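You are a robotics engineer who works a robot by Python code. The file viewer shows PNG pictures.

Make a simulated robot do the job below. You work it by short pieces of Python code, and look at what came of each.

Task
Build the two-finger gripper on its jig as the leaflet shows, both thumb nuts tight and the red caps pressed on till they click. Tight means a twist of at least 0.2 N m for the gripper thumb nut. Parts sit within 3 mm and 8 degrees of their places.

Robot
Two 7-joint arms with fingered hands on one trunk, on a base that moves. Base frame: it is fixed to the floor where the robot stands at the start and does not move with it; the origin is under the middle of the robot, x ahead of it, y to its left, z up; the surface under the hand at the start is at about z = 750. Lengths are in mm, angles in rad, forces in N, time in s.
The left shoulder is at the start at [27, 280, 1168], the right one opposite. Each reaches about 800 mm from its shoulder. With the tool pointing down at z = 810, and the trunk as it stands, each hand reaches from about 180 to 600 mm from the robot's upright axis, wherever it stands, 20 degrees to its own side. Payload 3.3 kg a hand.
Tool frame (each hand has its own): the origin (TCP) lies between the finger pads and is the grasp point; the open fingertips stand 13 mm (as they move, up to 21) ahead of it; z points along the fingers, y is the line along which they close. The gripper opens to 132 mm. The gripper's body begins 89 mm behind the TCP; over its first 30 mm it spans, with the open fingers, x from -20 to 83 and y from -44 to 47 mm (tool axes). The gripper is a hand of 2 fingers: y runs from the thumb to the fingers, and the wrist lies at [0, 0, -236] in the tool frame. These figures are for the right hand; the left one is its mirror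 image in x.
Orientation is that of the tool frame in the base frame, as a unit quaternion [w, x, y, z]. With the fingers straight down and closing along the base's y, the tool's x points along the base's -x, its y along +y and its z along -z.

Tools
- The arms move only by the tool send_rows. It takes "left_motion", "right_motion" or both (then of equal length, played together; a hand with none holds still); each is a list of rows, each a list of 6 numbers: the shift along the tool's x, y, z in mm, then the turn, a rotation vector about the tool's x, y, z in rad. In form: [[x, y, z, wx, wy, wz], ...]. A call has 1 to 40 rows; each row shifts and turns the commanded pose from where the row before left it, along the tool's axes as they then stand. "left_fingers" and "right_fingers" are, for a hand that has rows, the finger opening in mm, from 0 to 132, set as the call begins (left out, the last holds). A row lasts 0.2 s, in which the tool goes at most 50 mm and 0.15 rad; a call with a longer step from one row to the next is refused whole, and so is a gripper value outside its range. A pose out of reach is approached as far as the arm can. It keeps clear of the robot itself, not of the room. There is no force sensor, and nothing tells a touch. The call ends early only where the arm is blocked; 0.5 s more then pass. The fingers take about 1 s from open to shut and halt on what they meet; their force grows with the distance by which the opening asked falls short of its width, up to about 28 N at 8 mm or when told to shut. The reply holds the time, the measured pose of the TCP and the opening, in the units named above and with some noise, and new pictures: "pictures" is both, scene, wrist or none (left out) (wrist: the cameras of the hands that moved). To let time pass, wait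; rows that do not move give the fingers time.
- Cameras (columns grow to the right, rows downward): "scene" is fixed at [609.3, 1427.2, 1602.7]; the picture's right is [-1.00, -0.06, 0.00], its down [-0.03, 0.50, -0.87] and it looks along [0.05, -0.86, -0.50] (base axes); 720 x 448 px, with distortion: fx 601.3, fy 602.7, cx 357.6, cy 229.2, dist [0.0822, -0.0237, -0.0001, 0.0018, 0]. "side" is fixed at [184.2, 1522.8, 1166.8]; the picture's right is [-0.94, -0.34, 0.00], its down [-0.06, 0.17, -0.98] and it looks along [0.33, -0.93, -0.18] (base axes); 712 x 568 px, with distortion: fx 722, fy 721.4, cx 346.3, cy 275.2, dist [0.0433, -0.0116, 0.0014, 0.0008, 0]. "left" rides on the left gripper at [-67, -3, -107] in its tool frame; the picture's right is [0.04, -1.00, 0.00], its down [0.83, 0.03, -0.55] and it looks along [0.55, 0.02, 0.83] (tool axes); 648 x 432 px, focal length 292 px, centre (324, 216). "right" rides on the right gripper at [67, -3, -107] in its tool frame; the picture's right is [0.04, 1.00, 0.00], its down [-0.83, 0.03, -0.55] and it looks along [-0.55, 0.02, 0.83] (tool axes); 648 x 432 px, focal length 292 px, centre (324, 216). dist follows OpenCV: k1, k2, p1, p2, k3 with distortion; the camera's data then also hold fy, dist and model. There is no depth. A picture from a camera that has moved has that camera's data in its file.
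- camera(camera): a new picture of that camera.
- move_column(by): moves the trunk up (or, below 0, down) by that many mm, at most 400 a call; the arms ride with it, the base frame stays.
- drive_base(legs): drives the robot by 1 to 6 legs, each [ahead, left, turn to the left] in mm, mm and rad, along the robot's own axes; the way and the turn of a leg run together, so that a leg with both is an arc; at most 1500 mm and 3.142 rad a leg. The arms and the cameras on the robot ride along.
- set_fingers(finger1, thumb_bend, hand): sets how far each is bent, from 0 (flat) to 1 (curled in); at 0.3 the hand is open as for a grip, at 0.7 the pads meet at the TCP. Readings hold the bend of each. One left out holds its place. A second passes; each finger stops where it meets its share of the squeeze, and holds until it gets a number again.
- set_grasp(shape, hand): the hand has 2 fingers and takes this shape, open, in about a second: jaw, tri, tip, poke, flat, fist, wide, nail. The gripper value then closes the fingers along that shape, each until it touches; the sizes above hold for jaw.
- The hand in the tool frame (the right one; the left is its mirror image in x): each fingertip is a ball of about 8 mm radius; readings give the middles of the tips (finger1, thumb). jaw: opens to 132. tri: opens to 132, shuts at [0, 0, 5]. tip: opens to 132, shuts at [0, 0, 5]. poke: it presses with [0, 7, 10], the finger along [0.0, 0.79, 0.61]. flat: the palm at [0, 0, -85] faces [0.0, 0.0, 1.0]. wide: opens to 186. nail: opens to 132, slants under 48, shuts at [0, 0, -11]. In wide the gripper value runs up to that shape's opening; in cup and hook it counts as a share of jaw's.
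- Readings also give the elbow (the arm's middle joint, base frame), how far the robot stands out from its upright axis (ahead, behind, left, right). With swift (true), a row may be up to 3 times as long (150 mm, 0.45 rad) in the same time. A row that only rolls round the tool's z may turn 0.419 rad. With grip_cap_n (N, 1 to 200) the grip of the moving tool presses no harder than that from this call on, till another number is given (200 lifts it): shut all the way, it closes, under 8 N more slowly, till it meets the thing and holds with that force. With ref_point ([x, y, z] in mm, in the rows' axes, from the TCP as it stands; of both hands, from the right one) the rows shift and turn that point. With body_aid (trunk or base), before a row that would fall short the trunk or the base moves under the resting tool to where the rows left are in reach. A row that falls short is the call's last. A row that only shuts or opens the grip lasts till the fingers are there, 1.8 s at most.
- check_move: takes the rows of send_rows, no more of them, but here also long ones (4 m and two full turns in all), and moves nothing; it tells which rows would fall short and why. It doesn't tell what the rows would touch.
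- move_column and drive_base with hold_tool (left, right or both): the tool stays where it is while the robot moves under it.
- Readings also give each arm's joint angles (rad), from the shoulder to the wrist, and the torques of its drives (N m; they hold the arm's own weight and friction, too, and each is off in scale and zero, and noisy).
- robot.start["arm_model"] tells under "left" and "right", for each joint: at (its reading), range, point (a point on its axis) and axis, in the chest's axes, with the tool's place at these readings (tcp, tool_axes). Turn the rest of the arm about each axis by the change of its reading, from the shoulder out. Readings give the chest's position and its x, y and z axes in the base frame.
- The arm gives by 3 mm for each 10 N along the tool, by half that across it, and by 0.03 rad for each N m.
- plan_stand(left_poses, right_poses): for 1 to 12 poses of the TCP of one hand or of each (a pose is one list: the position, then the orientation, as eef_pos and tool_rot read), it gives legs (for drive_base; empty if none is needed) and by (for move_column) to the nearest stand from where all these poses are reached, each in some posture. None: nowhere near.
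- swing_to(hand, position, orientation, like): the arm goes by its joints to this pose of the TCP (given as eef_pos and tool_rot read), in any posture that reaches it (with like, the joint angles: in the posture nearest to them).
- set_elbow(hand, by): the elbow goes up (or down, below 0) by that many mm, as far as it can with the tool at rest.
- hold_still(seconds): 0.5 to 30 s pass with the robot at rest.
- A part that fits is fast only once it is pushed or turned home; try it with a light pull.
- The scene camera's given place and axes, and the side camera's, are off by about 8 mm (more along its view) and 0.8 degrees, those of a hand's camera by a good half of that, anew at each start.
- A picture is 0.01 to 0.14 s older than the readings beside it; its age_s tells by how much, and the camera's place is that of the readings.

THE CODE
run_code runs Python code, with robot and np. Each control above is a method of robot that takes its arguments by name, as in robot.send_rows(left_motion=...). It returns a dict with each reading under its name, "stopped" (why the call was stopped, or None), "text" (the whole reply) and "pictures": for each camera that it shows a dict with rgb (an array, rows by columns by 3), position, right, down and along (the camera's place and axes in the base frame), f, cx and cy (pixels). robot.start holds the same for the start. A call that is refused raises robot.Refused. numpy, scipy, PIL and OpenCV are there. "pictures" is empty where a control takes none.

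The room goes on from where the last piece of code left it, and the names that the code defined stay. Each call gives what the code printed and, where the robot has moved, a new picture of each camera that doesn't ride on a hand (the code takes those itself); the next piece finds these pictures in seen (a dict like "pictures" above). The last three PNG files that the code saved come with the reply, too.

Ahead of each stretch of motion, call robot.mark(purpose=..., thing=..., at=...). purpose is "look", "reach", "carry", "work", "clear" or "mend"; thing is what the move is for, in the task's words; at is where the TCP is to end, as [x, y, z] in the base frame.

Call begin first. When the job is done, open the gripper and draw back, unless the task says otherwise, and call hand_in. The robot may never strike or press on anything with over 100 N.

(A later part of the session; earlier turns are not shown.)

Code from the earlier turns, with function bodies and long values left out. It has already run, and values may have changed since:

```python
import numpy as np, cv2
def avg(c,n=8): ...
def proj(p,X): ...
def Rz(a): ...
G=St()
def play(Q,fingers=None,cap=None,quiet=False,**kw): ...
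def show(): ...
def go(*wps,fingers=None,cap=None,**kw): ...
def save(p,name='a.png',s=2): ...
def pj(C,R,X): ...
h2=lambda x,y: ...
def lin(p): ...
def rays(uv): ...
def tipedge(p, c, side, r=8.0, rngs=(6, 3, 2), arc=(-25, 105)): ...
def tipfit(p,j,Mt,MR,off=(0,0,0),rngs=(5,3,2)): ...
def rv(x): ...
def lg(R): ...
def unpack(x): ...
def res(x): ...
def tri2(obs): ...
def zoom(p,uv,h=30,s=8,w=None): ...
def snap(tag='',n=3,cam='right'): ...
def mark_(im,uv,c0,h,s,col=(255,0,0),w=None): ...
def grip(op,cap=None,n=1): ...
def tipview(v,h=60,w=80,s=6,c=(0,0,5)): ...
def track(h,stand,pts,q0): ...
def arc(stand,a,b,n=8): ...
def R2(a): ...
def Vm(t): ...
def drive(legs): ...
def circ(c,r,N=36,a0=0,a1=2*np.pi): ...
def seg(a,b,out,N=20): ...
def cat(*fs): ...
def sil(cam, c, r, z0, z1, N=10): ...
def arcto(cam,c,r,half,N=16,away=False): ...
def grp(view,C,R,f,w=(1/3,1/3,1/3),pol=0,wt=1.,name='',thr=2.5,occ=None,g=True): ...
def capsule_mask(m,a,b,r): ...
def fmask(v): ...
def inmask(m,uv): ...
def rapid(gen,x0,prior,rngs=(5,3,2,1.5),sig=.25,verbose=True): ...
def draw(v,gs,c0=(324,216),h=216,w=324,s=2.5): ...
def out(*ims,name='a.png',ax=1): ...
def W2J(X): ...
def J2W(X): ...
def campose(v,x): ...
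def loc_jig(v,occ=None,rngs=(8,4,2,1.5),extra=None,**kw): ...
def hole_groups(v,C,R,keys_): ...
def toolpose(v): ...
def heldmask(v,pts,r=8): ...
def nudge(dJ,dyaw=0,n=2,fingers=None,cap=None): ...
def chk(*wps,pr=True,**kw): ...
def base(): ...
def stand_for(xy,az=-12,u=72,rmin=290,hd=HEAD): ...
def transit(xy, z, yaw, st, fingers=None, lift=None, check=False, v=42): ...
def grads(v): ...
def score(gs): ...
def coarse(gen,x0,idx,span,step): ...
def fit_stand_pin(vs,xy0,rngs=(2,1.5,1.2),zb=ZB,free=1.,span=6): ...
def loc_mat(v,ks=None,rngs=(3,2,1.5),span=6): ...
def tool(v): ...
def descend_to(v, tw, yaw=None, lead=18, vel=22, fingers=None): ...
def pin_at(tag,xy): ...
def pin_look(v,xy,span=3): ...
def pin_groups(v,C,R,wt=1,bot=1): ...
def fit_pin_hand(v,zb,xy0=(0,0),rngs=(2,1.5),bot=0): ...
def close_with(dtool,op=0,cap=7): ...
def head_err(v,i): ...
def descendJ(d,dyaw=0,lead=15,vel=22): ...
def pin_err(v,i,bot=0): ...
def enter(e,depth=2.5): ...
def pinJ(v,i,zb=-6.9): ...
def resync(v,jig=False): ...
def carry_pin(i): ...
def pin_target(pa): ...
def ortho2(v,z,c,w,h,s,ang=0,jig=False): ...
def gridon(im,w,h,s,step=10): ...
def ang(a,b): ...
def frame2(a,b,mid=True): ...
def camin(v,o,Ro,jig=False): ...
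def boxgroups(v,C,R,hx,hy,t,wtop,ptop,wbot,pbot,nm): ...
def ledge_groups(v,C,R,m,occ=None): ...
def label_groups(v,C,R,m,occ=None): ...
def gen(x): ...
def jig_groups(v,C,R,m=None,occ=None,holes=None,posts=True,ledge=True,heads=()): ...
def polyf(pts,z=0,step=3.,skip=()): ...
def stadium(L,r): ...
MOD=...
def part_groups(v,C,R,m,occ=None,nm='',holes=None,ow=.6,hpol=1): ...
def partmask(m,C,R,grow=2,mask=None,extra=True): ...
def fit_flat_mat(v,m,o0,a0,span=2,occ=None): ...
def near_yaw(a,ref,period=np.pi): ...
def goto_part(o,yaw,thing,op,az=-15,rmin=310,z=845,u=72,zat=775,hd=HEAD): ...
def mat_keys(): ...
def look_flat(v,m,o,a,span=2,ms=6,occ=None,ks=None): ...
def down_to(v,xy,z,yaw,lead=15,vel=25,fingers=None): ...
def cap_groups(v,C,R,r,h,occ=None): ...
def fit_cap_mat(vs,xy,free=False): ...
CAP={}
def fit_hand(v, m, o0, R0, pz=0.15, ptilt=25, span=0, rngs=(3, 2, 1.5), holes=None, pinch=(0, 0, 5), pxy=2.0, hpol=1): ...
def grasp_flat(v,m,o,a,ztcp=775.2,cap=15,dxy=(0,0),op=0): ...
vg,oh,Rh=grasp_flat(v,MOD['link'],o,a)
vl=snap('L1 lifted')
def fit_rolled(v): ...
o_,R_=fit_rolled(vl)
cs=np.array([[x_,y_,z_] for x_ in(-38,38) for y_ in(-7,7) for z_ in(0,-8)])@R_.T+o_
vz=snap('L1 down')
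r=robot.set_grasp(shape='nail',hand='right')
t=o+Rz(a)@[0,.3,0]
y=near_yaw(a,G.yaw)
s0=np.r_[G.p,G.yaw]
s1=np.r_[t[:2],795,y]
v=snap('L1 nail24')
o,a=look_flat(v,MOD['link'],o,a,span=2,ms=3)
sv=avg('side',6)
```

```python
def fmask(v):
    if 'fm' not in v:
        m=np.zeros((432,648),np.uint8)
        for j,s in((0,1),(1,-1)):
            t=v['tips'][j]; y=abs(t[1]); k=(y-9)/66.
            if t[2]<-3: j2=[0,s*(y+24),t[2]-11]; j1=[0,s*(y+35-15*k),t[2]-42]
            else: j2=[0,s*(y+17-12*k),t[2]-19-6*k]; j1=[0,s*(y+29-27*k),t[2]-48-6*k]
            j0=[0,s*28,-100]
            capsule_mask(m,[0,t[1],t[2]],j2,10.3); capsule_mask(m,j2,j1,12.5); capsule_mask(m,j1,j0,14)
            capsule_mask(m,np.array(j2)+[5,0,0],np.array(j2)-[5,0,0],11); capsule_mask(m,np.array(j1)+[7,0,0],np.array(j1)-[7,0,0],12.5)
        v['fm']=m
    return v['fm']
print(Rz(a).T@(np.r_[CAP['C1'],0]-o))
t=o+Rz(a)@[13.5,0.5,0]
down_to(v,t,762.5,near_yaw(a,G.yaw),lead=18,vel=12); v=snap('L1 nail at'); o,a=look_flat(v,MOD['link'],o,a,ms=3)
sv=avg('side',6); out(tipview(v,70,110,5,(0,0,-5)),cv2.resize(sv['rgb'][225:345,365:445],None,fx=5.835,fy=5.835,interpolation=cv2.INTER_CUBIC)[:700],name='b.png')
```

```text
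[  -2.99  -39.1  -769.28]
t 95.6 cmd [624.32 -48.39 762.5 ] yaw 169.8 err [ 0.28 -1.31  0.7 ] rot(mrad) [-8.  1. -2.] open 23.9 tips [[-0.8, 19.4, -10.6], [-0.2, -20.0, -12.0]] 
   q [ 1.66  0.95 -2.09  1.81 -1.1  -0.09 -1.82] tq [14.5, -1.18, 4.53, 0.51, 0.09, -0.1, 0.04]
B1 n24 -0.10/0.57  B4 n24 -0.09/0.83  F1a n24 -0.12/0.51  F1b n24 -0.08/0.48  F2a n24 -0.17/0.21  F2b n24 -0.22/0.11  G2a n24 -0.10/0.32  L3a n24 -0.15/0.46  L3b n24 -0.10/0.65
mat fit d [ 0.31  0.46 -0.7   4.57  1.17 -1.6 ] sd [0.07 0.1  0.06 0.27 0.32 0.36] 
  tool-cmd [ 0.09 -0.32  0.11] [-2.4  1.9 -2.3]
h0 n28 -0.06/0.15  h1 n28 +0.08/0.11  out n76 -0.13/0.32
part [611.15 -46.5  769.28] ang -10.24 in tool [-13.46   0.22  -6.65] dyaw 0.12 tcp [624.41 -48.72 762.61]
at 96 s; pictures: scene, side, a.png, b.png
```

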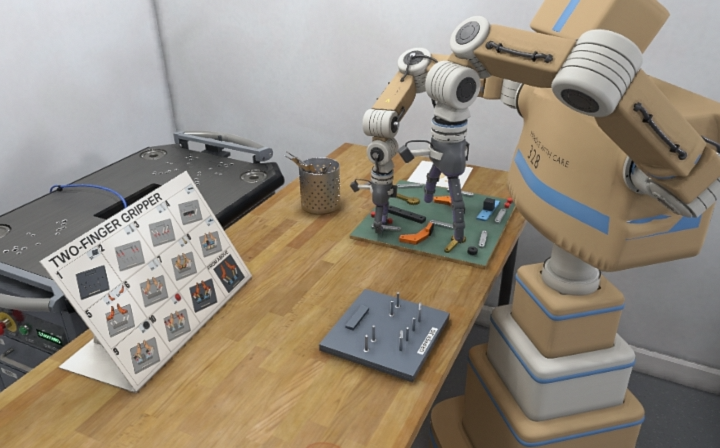

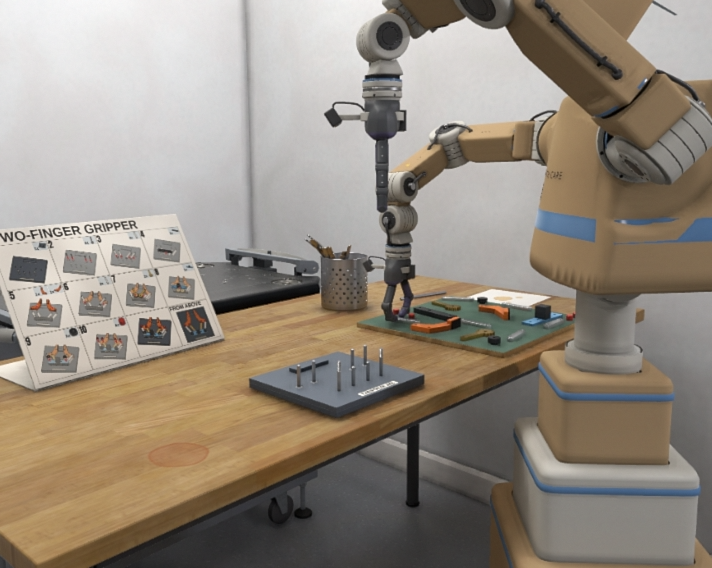

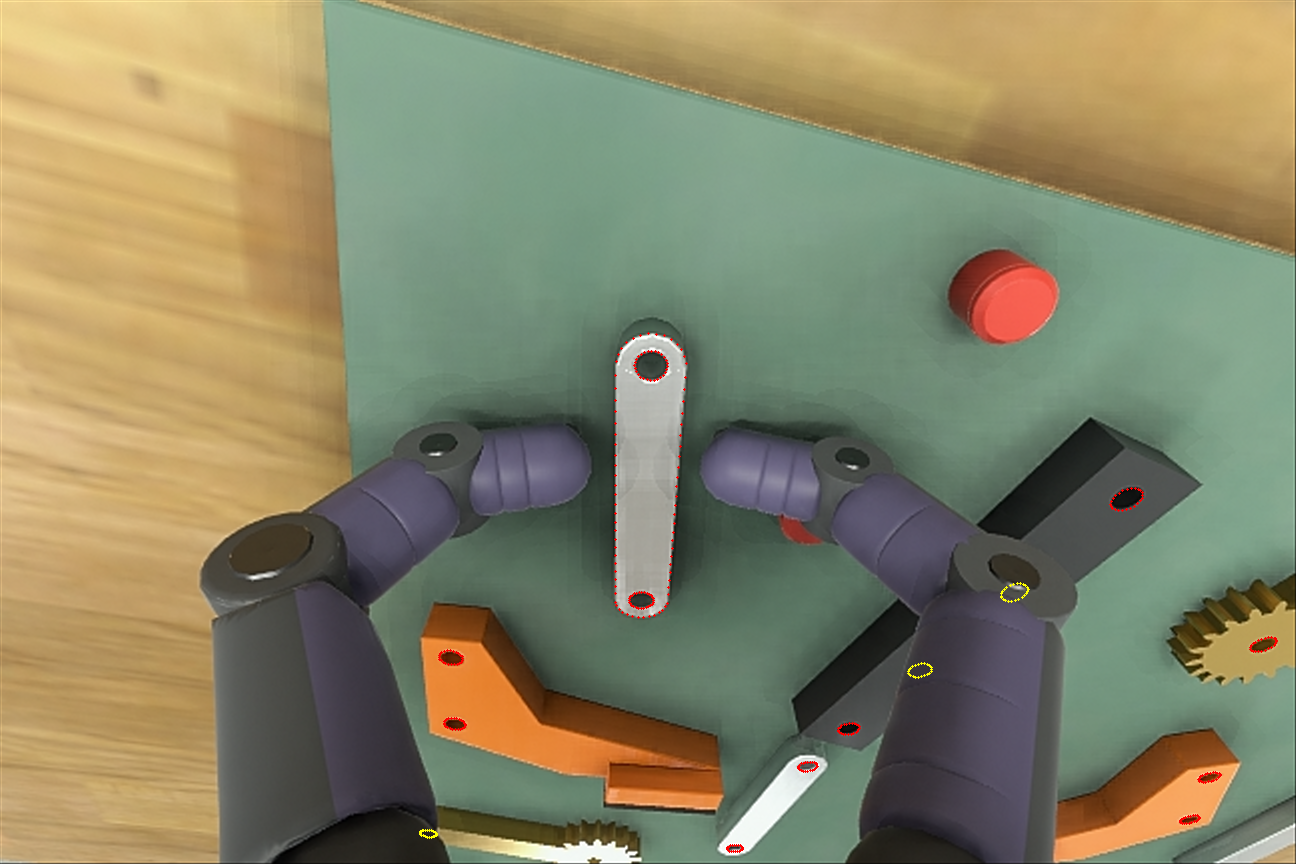

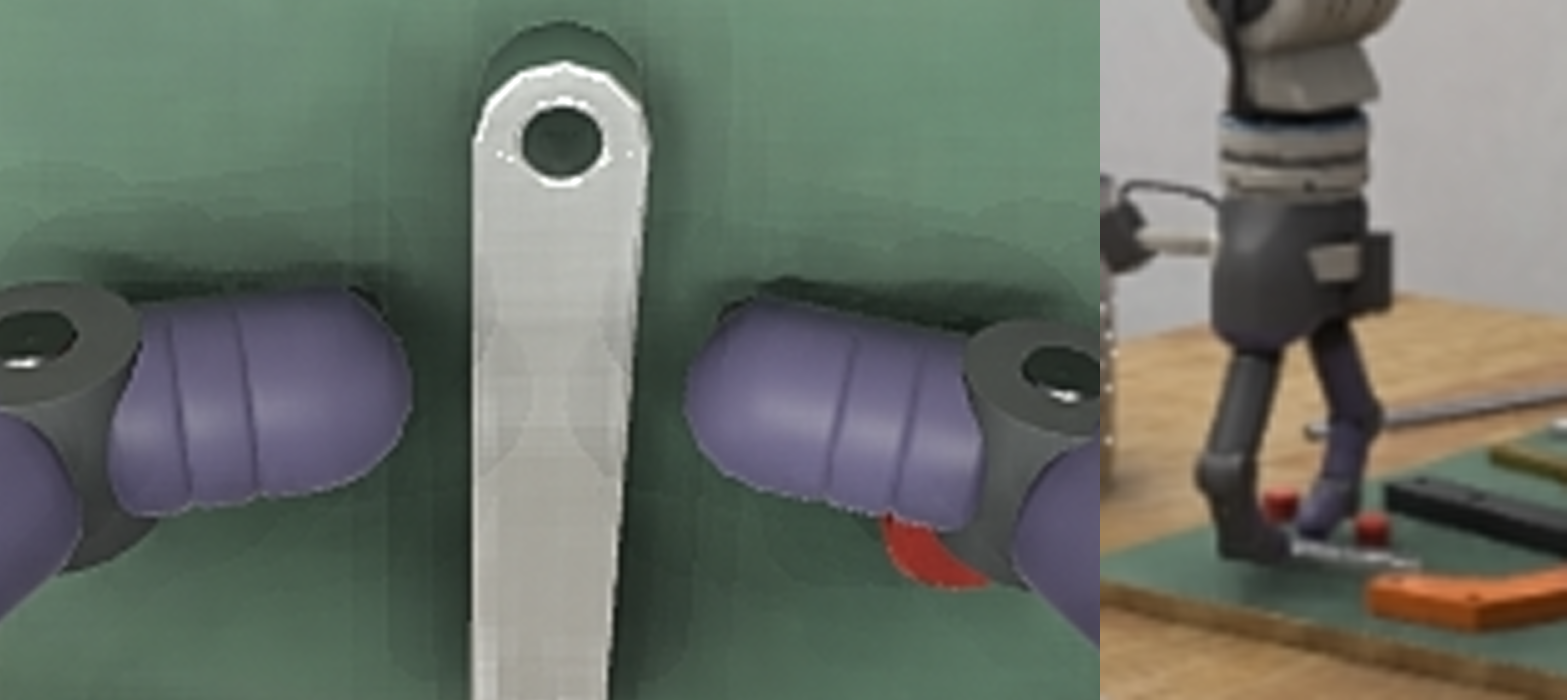

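```python
nudge([0,0,-4.0],n=2); v=snap('L1 nail touch'); o,a=look_flat(v,MOD['link'],o,a,ms=2)
def sidecrop(c,X,h=40,w=40,s=8,n=6):
    p=avg(c,n); return zoom(p,proj(p,X)[0],h,s,w)
out(tipview(v,70,110,5,(0,0,-5)),sidecrop('side',G.p+[0,0,20],35,35,10),name='b.png')
```

```text
t 96.7 cmd [624.32 -48.39 758.5 ] yaw 169.8 err [-0.52 -0.91  0.6 ] rot(mrad) [-6.  1. -2.] open 23.9 tips [[-0.8, 19.4, -10.6], [-0.2, -20.0, -12.0]] 
   q [ 1.64  0.94 -2.09  1.8  -1.09 -0.09 -1.83] tq [14.54, -1.05, 4.06, 1.1, 0.04, -0.01, 0.1]
B1 n15 +0.29/0.62  B4 n24 -0.09/0.40  F1a n24 -0.15/0.19  F1b n24 -0.14/0.31  F2a n24 -0.18/0.23  F2b n24 -0.14/0.15  G2a n20 -0.19/0.53  L3b n24 -0.19/0.91
mat fit d [ 0.7   0.91 -0.29  2.26 -1.71 -1.44] sd [0.06 0.11 0.07 0.32 0.4  0.39] 
  tool-cmd [ 0.6  -0.14  0.27] [-2.8 -1.8 -2.5]
h0 n28 +0.01/0.16  h1 n28 +0.10/0.14  out n76 -0.21/0.35
part [611.09 -46.34 769.28] ang -10.29 in tool [-13.98   0.36 -10.54] dyaw 0.09 tcp [624.93 -48.53 758.77]
at 97 s; pictures: scene, side, a.png, b.png
```

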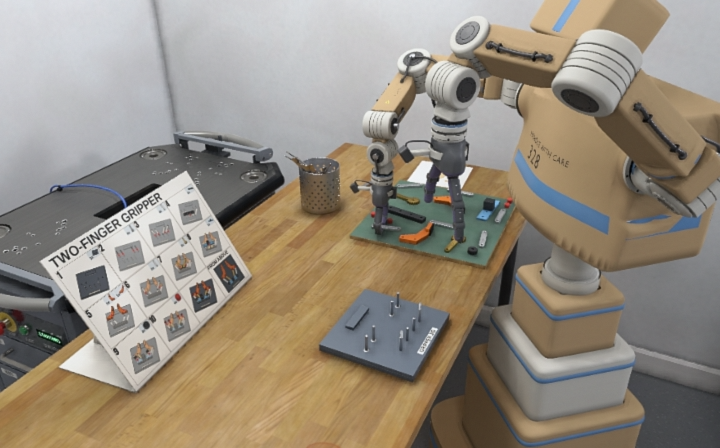

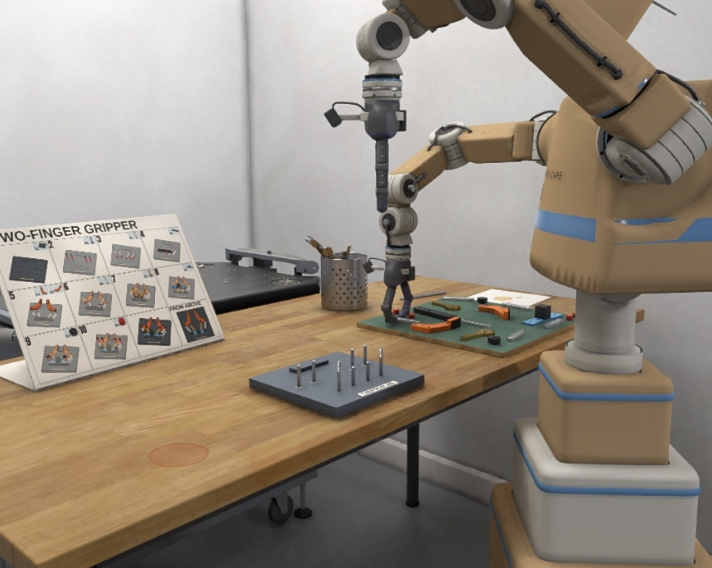

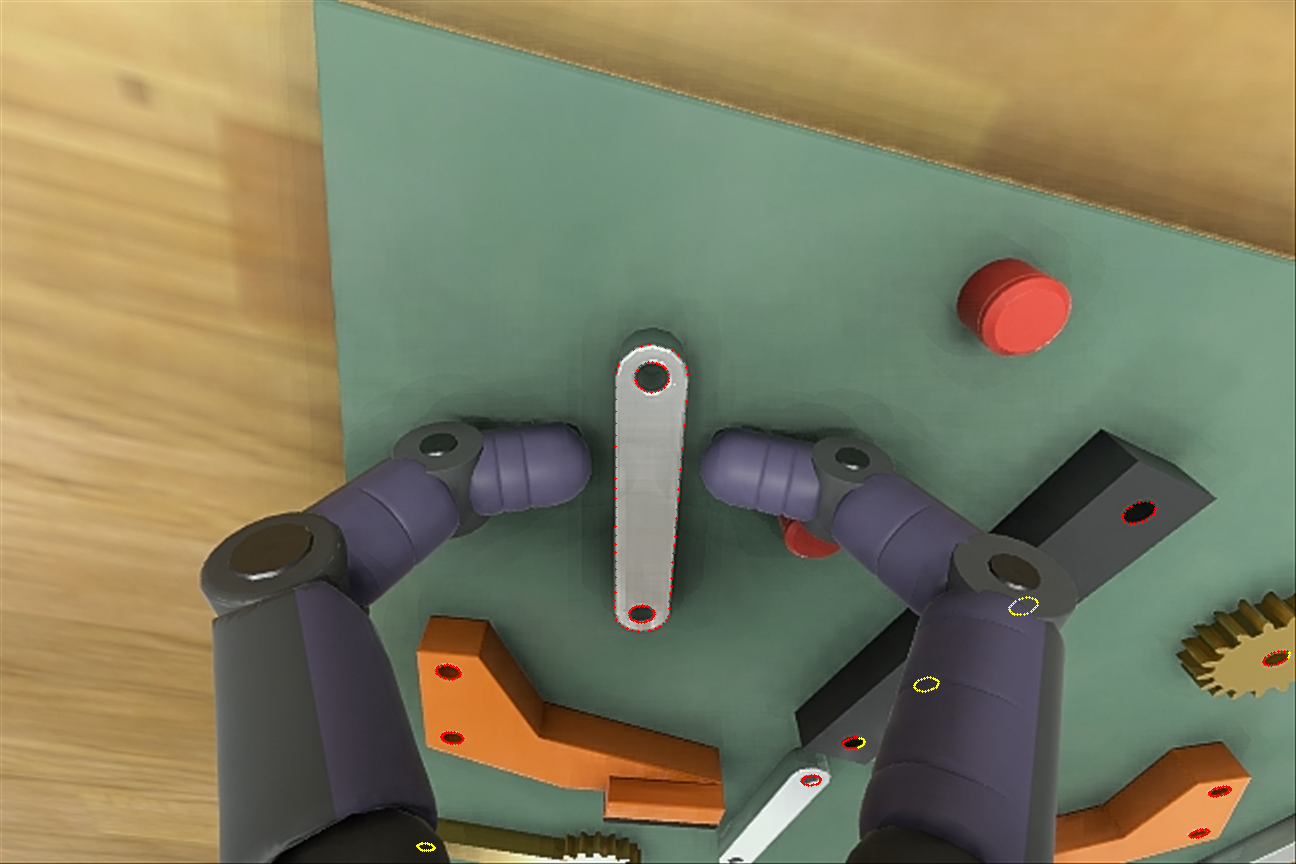

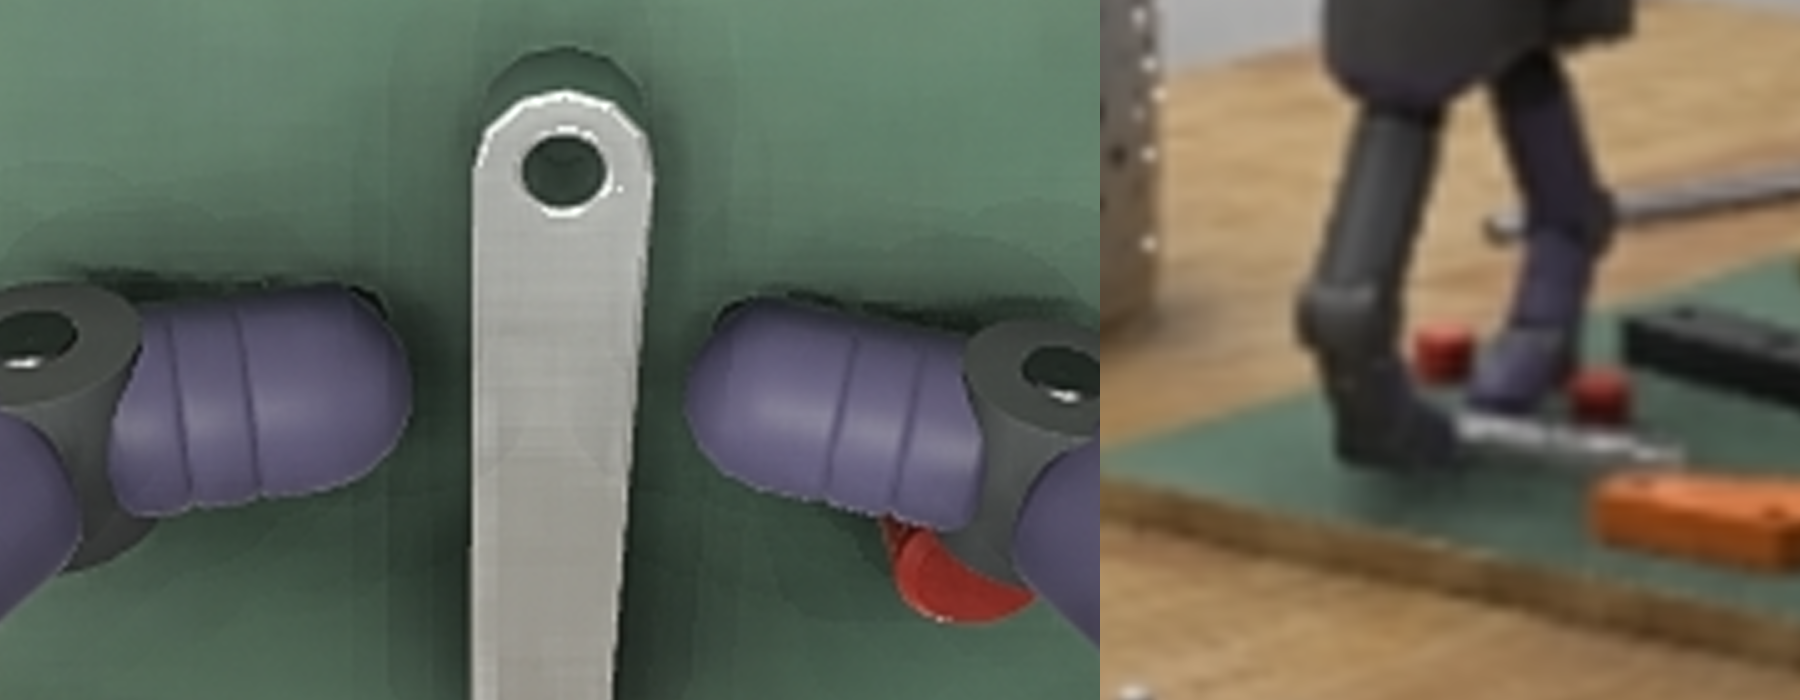

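```python
nudge([0,0,-1.6],n=1); v=snap('L1 nail touch2'); o,a=look_flat(v,MOD['link'],o,a,ms=2)
for j in (0,1):
    c,e,rms=tipedge(v,G.MR.T@(v['tips'][j]-G.Mt),(1,-1)[j],r=(8.2,8.8)[j],rngs=(3,2,2),arc=(-80,40)); print(G.MR@c+G.Mt,rms)
```

```text
t 97.1 cmd [624.32 -48.39 756.9 ] yaw 169.8 err [-0.72 -1.01  1.8 ] rot(mrad) [-4. -2. -2.] open 23.7 tips [[-0.8, 19.4, -10.6], [-0.2, -20.0, -12.0]] 
   q [ 1.64  0.95 -2.09  1.8  -1.09 -0.09 -1.83] tq [11.95, -1.21, 3.31, 0.84, -0.1, 0.11, -0.07]
B1 n15 +0.31/0.73  B4 n24 +0.02/0.34  F1a n24 -0.15/0.16  F1b n24 -0.11/0.38  F2a n24 -0.08/0.21  F2b n24 -0.18/0.14  G2a n19 -0.37/0.43  L3b n24 -0.24/1.34
mat fit d [ 0.55  1.24 -0.16  0.88 -2.12 -0.13] sd [0.06 0.11 0.07 0.32 0.4  0.38] 
  tool-cmd [ 0.29 -0.15  1.55] [-2.9 -3.9 -1.2]
h0 n28 -0.06/0.23  h1 n28 +0.11/0.14  out n76 -0.23/0.42
part [610.98 -46.19 769.28] ang -10.21 in tool [-13.79   0.15 -10.89] dyaw 0.09 tcp [624.61 -48.55 758.45]
[  1.06  20.09 -11.44] 0.1916775687838377
[  1.63 -20.63 -12.53] 0.09380697604399728
at 97 s; pictures: scene, side, a.png
```

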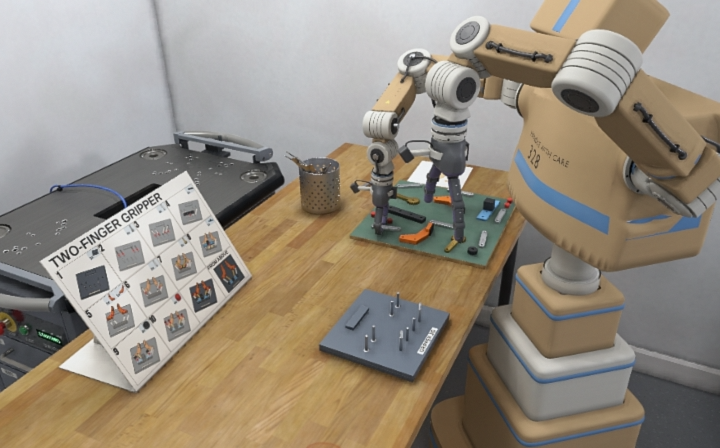

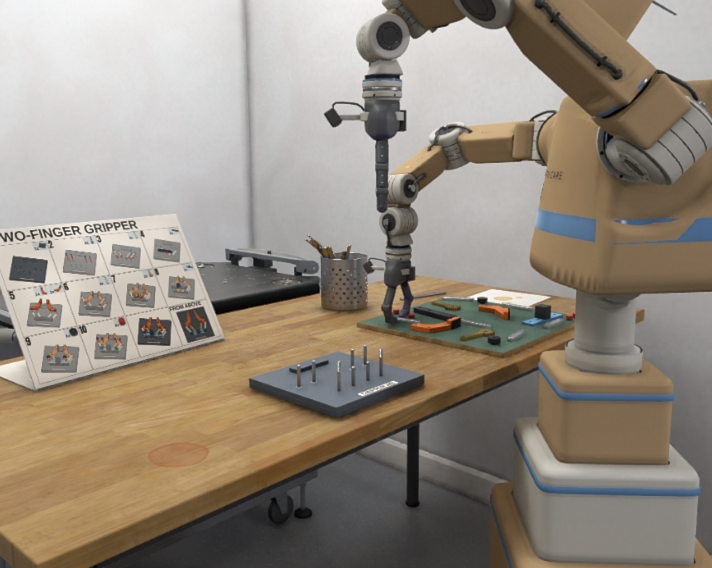

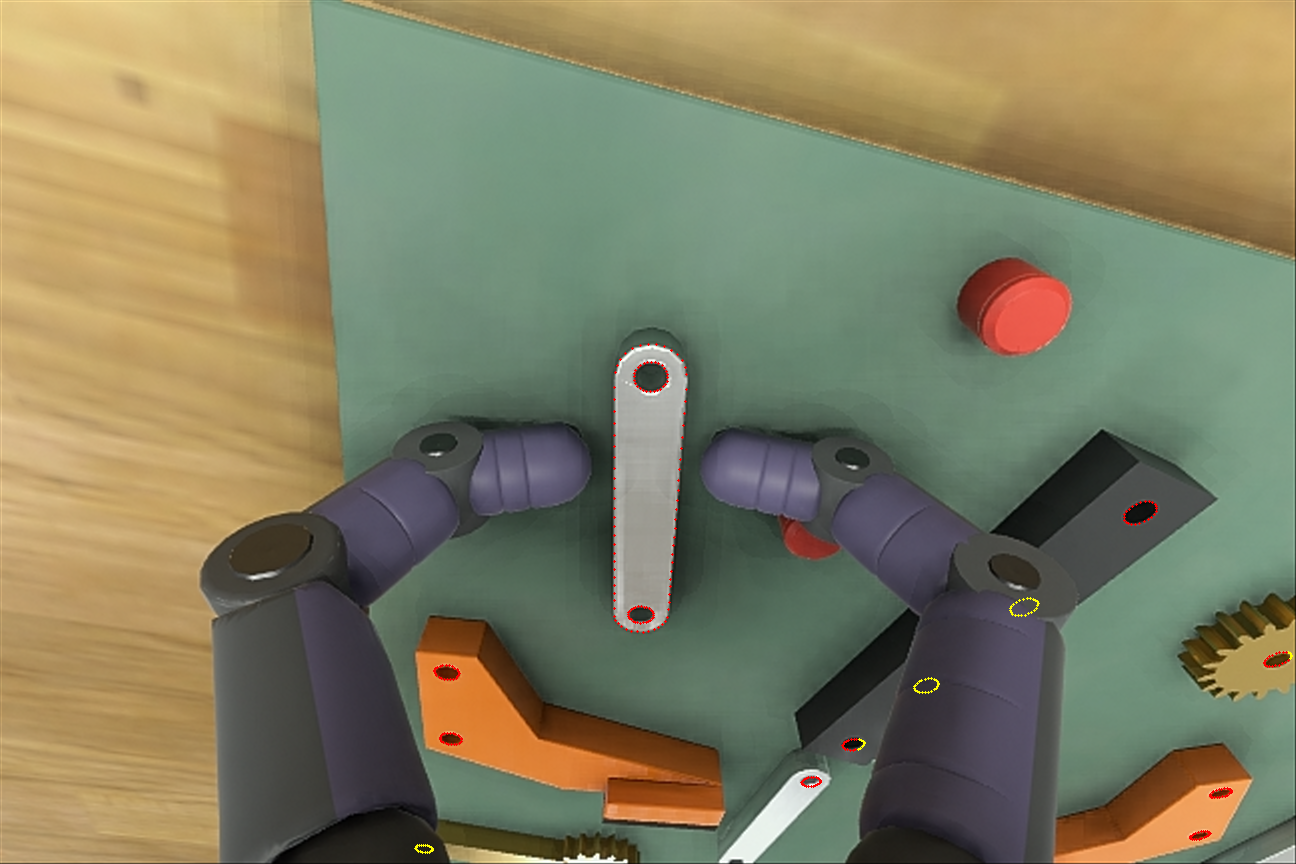

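```python
vg,oh,Rh=grasp_flat(v,MOD['link'],o,a,ztcp=tool(v)[0][2],cap=5)
robot.mark(purpose='carry',thing='link',at=J2W([31.7,66.9,14]).tolist())
s0=np.r_[G.p,G.yaw]; play([s0+[0,0,k,0] for k in (3,9,17,22)])
vl=snap('L1 lifted'); oh2,Rh2=fit_hand(vl,MOD['link'],oh,Rh,pz=1.,ptilt=60,span=2.1,pinch=(0,0,-11)); out(draw(vl,vl['pgs'],s=2))
```

```text
t 97.8 cmd [624.32 -48.39 756.9 ] yaw 169.8 err [-1.02 -1.21  2.2 ] rot(mrad) [-6. -1. -2.] open 14.9 tips [[-0.3, 14.6, -10.9], [-0.5, -15.7, -10.8]] 
   q [ 1.64  0.95 -2.09  1.8  -1.09 -0.09 -1.83] tq [12.73, -0.99, 3.48, 1.28, 0.04, 0.08, -0.01]
B1 n4 +0.03/0.41  B4 n24 -0.18/0.57  F1a n19 -0.03/0.06  F1b n24 -0.07/0.36  F2a n24 -0.22/0.25  F2b n24 -0.18/0.19  G2a n20 -0.18/0.56  L3b n23 -0.11/1.00
mat fit d [ 0.79  0.9  -0.36  2.79 -1.64  0.13] sd [0.07 0.12 0.07 0.34 0.43 0.4 ] 
  tool-cmd [ 0.1  -0.28  1.83] [-2.7 -3.1 -1.4]
h0 n28 +0.03/0.19  h1 n28 +0.09/0.09  out n65 -0.20/0.30
tcp [624.42 -48.67 758.73] part in tool [-13.49  -0.08 -10.59] opening 14.9
t 99.0 cmd [624.32 -48.39 778.9 ] yaw 169.8 err [ 0.98 -2.41  2.1 ] rot(mrad) [-4. -2. -2.] open 8.8 tips [[-0.5, 9.8, -11.0], [-0.3, -15.8, -11.4]] 
   q [ 1.7   0.97 -2.07  1.85 -1.15 -0.07 -1.8 ] tq [14.45, -2.23, 4.61, 0.28, -0.05, 0.03, -0.02]
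h0 n8 +0.28/0.99  h1 n28 +0.09/0.34  out n40 -0.55/0.60
in hand o [-15.51  -2.65  -9.47] change [-2.04 -2.86  0.86] mrad [-30.5  20.3 -20.3] sd [0.28 0.04 0.43 2.39 0.46 0.16]
at 99 s; pictures: scene, side, b.png, a.png
```

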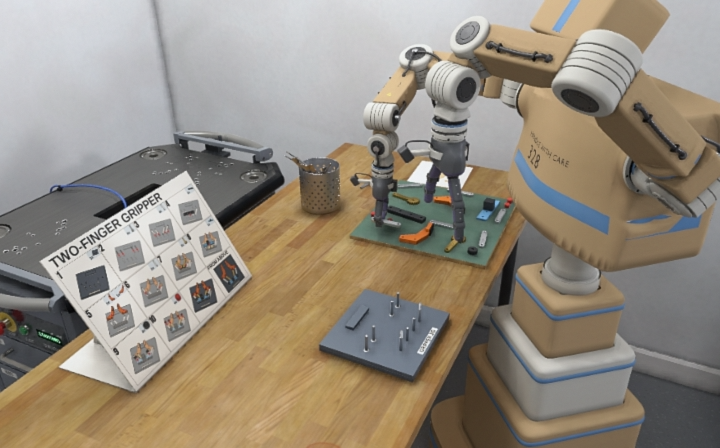

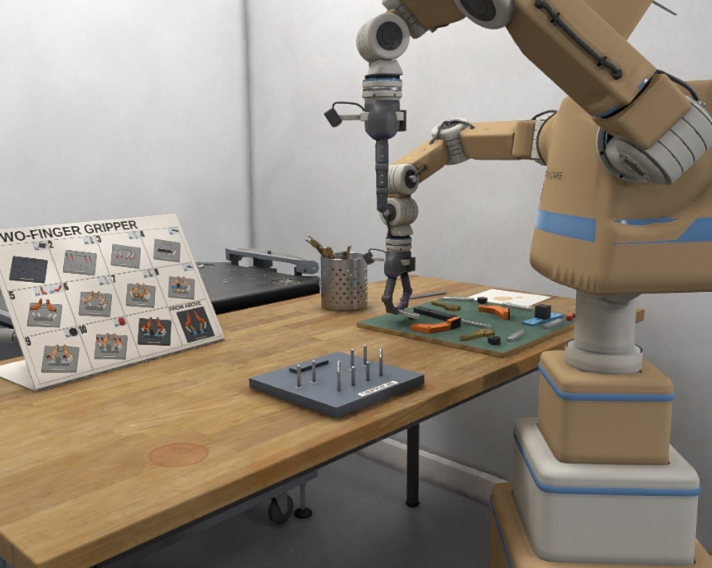

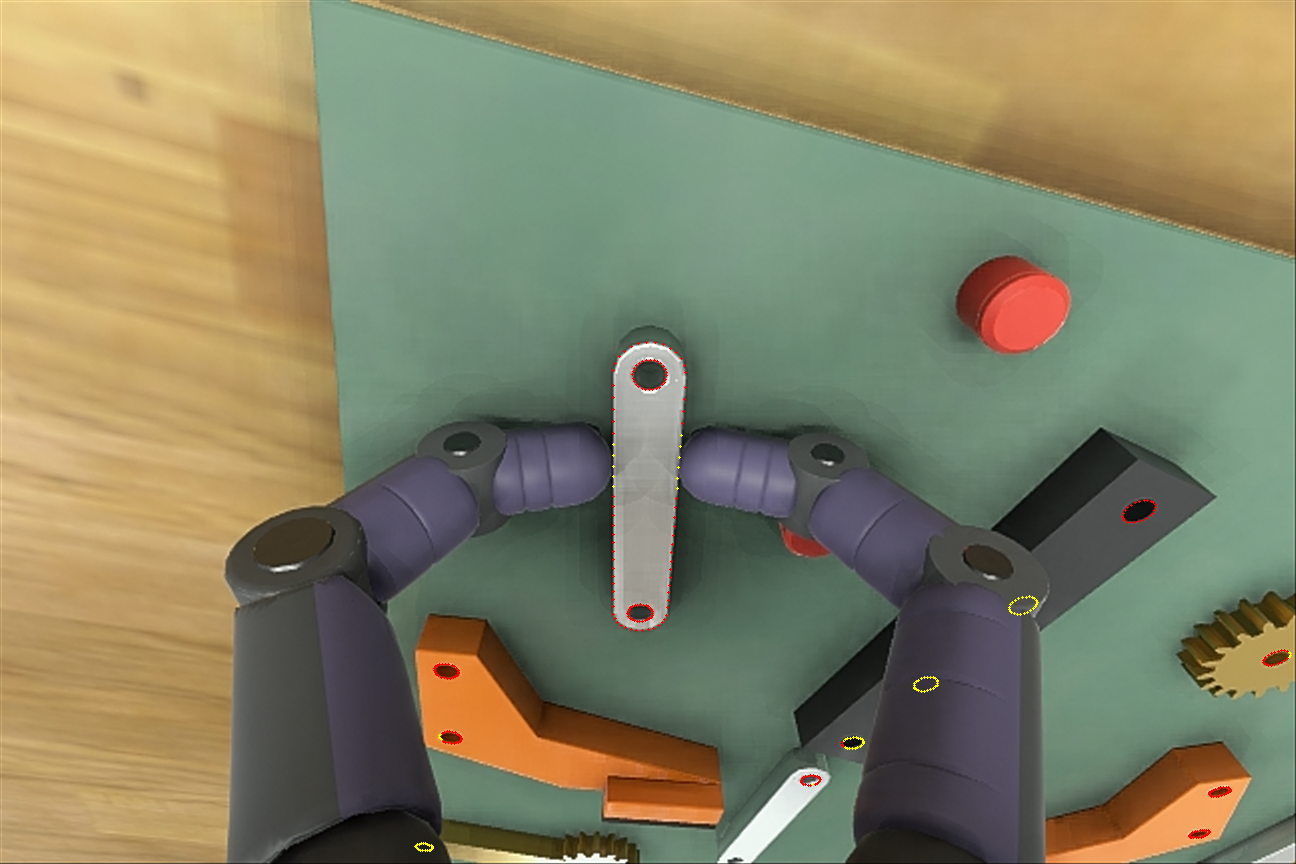

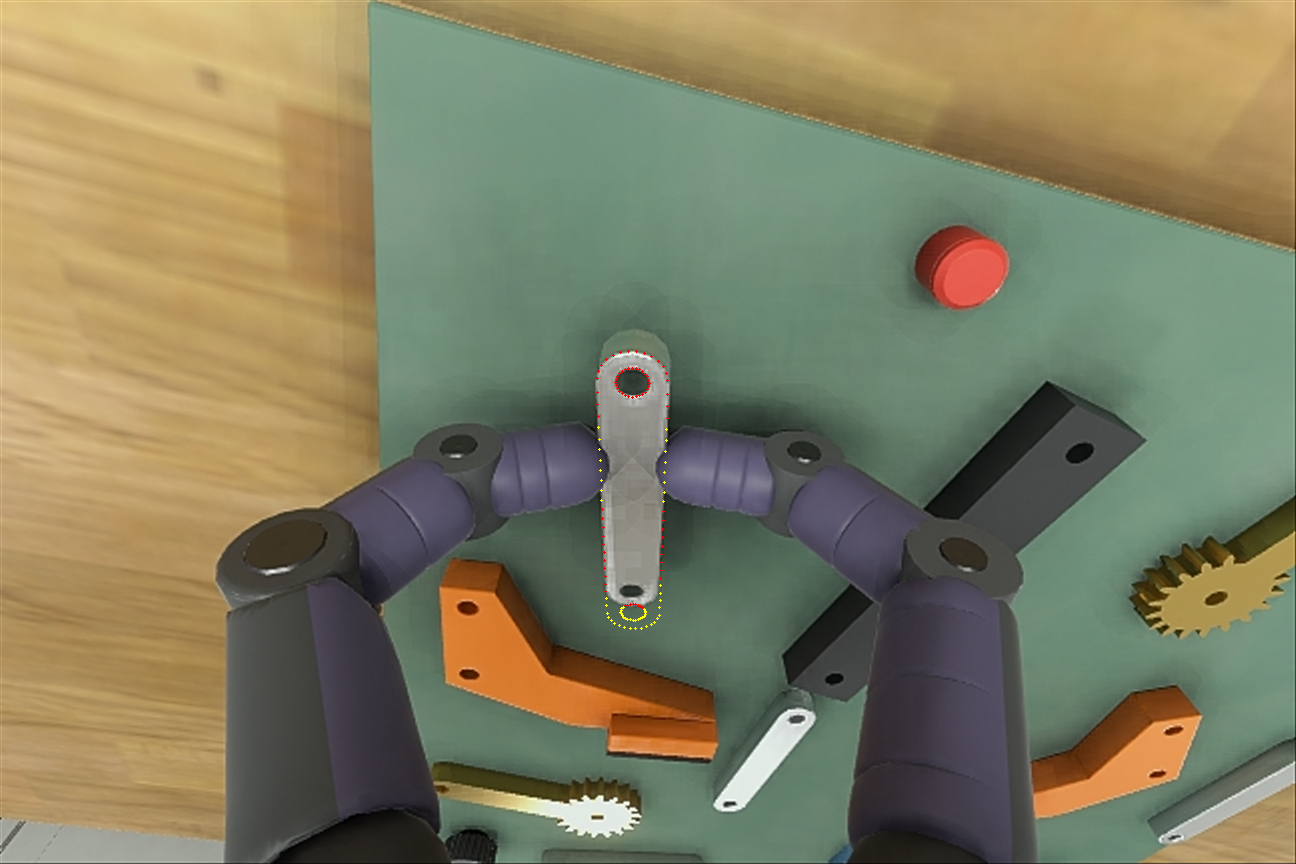

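```python
def fit_hand_wide(v,m,o0,R0,pinch,pitches=np.arange(-.3,.31,.03),**kw):
    pc=np.array(pinch,float); best=None
    for pt in pitches:
        D=rv([0,pt,0]); o1=pc+D@(o0-pc); R1=D@R0
        def gen(x):
            D2=rv([0,0,x[2]/100]); o=pc+D2@(o1-pc)+[x[0],x[1],0]; Ro=D2@R1
            return part_groups(v,Ro.T@(G.Mt-o),Ro.T@G.MR,m)
        x=coarse(gen,np.zeros(3),(0,1,2),(1.4,3.5,4),(.7,.7,1.33)); s_=score(gen(x))
        if best is None or s_>best[0]:
            D2=rv([0,0,x[2]/100]); best=(s_,pc+D2@(o1-pc)+[x[0],x[1],0],D2@R1,pt,x)
    print('coarse',best[0],best[3],best[4]); return fit_hand(v,m,best[1],best[2],pinch=pinch,**kw)
PN=(0,0,-8)
oh2,Rh2=fit_hand_wide(vl,MOD['link'],oh,Rh,PN,pz=1.,ptilt=60); print(lg(Rh2@Rh.T))
out(draw(vl,vl['pgs'],pj(G.Mt,G.MR,[0,0,-8]),85,70,6),sidecrop('side',G.p+[0,0,10],42.5,35,12))
```

```text
coarse 70.19303334469541 0.14999999999999958 [ 0.7  -2.8  -1.34]
h0 n28 -0.05/0.25  h1 n28 +0.05/0.15  out n58 -0.23/0.39
in hand o [-13.73  -2.87  -8.11] change [-0.73 -0.07  0.55] mrad [-39.3 -17.    6.2] sd [0.25 0.04 0.37 1.26 0.31 0.2 ]
[-0.04  0.13 -0.01]
at 99 s; pictures: a.png
```

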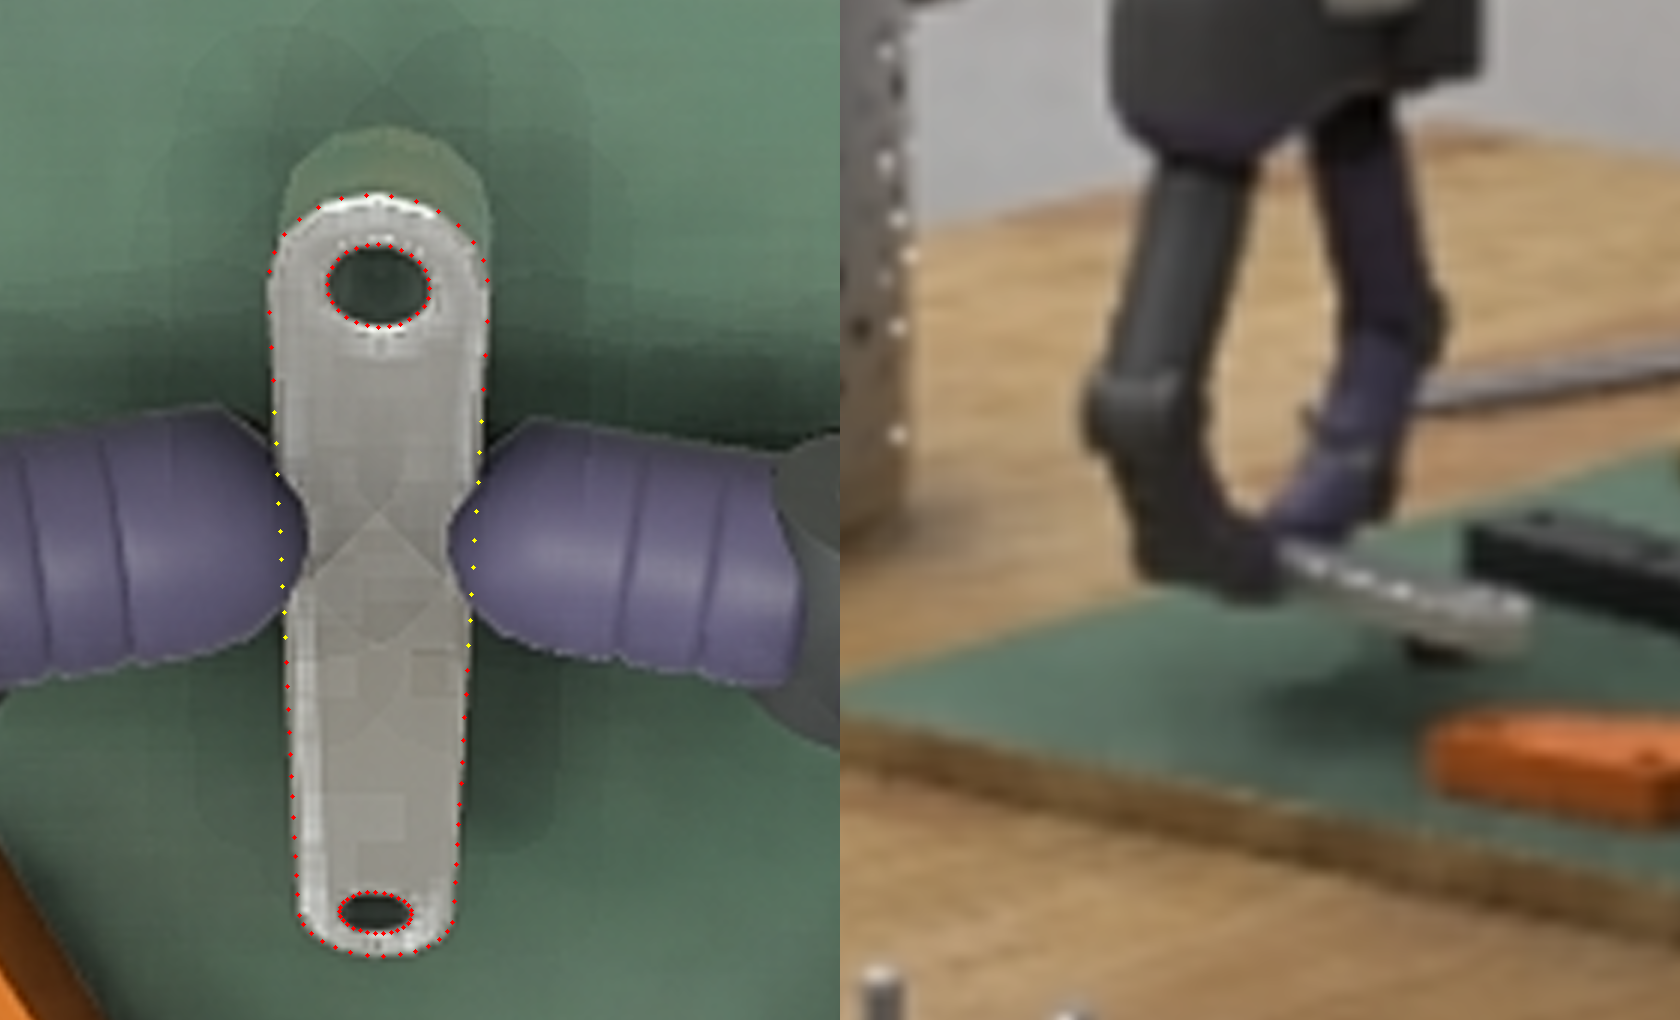

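```python
go((*G.p[:2],812,G.yaw),v=12); vl2=snap('L1 lifted2'); oh3,Rh3=fit_hand(vl2,MOD['link'],oh2,Rh2,pz=.5,ptilt=60,span=1.4,pinch=PN); print(lg(Rh3@Rh.T))
out(draw(vl2,vl2['pgs'],pj(G.Mt,G.MR,[0,0,-8]),85,70,5))
```

```text
t 100.3 cmd [624.32 -48.39 812.  ] yaw 169.8 err [-0.52  0.19 -0.6 ] rot(mrad) [-4.  0. -2.] open 8.8 tips [[-0.5, 9.8, -11.0], [0.4, -15.8, -11.5]] 
   q [ 1.8   0.98 -2.08  1.91 -1.21 -0.01 -1.76] tq [14.36, -2.34, 4.47, 0.23, -0.06, 0.01, 0.06]
h0 n28 -0.05/0.39  h1 n28 +0.06/0.20  out n58 -0.16/0.32
in hand o [-13.79  -2.9   -7.97] change [-0.07 -0.02  0.14] mrad [-0.6  0.1  0.9] sd [0.21 0.03 0.32 1.25 0.26 0.19]
[-0.04  0.13 -0.01]
at 100 s; pictures: scene, side, a.png
```

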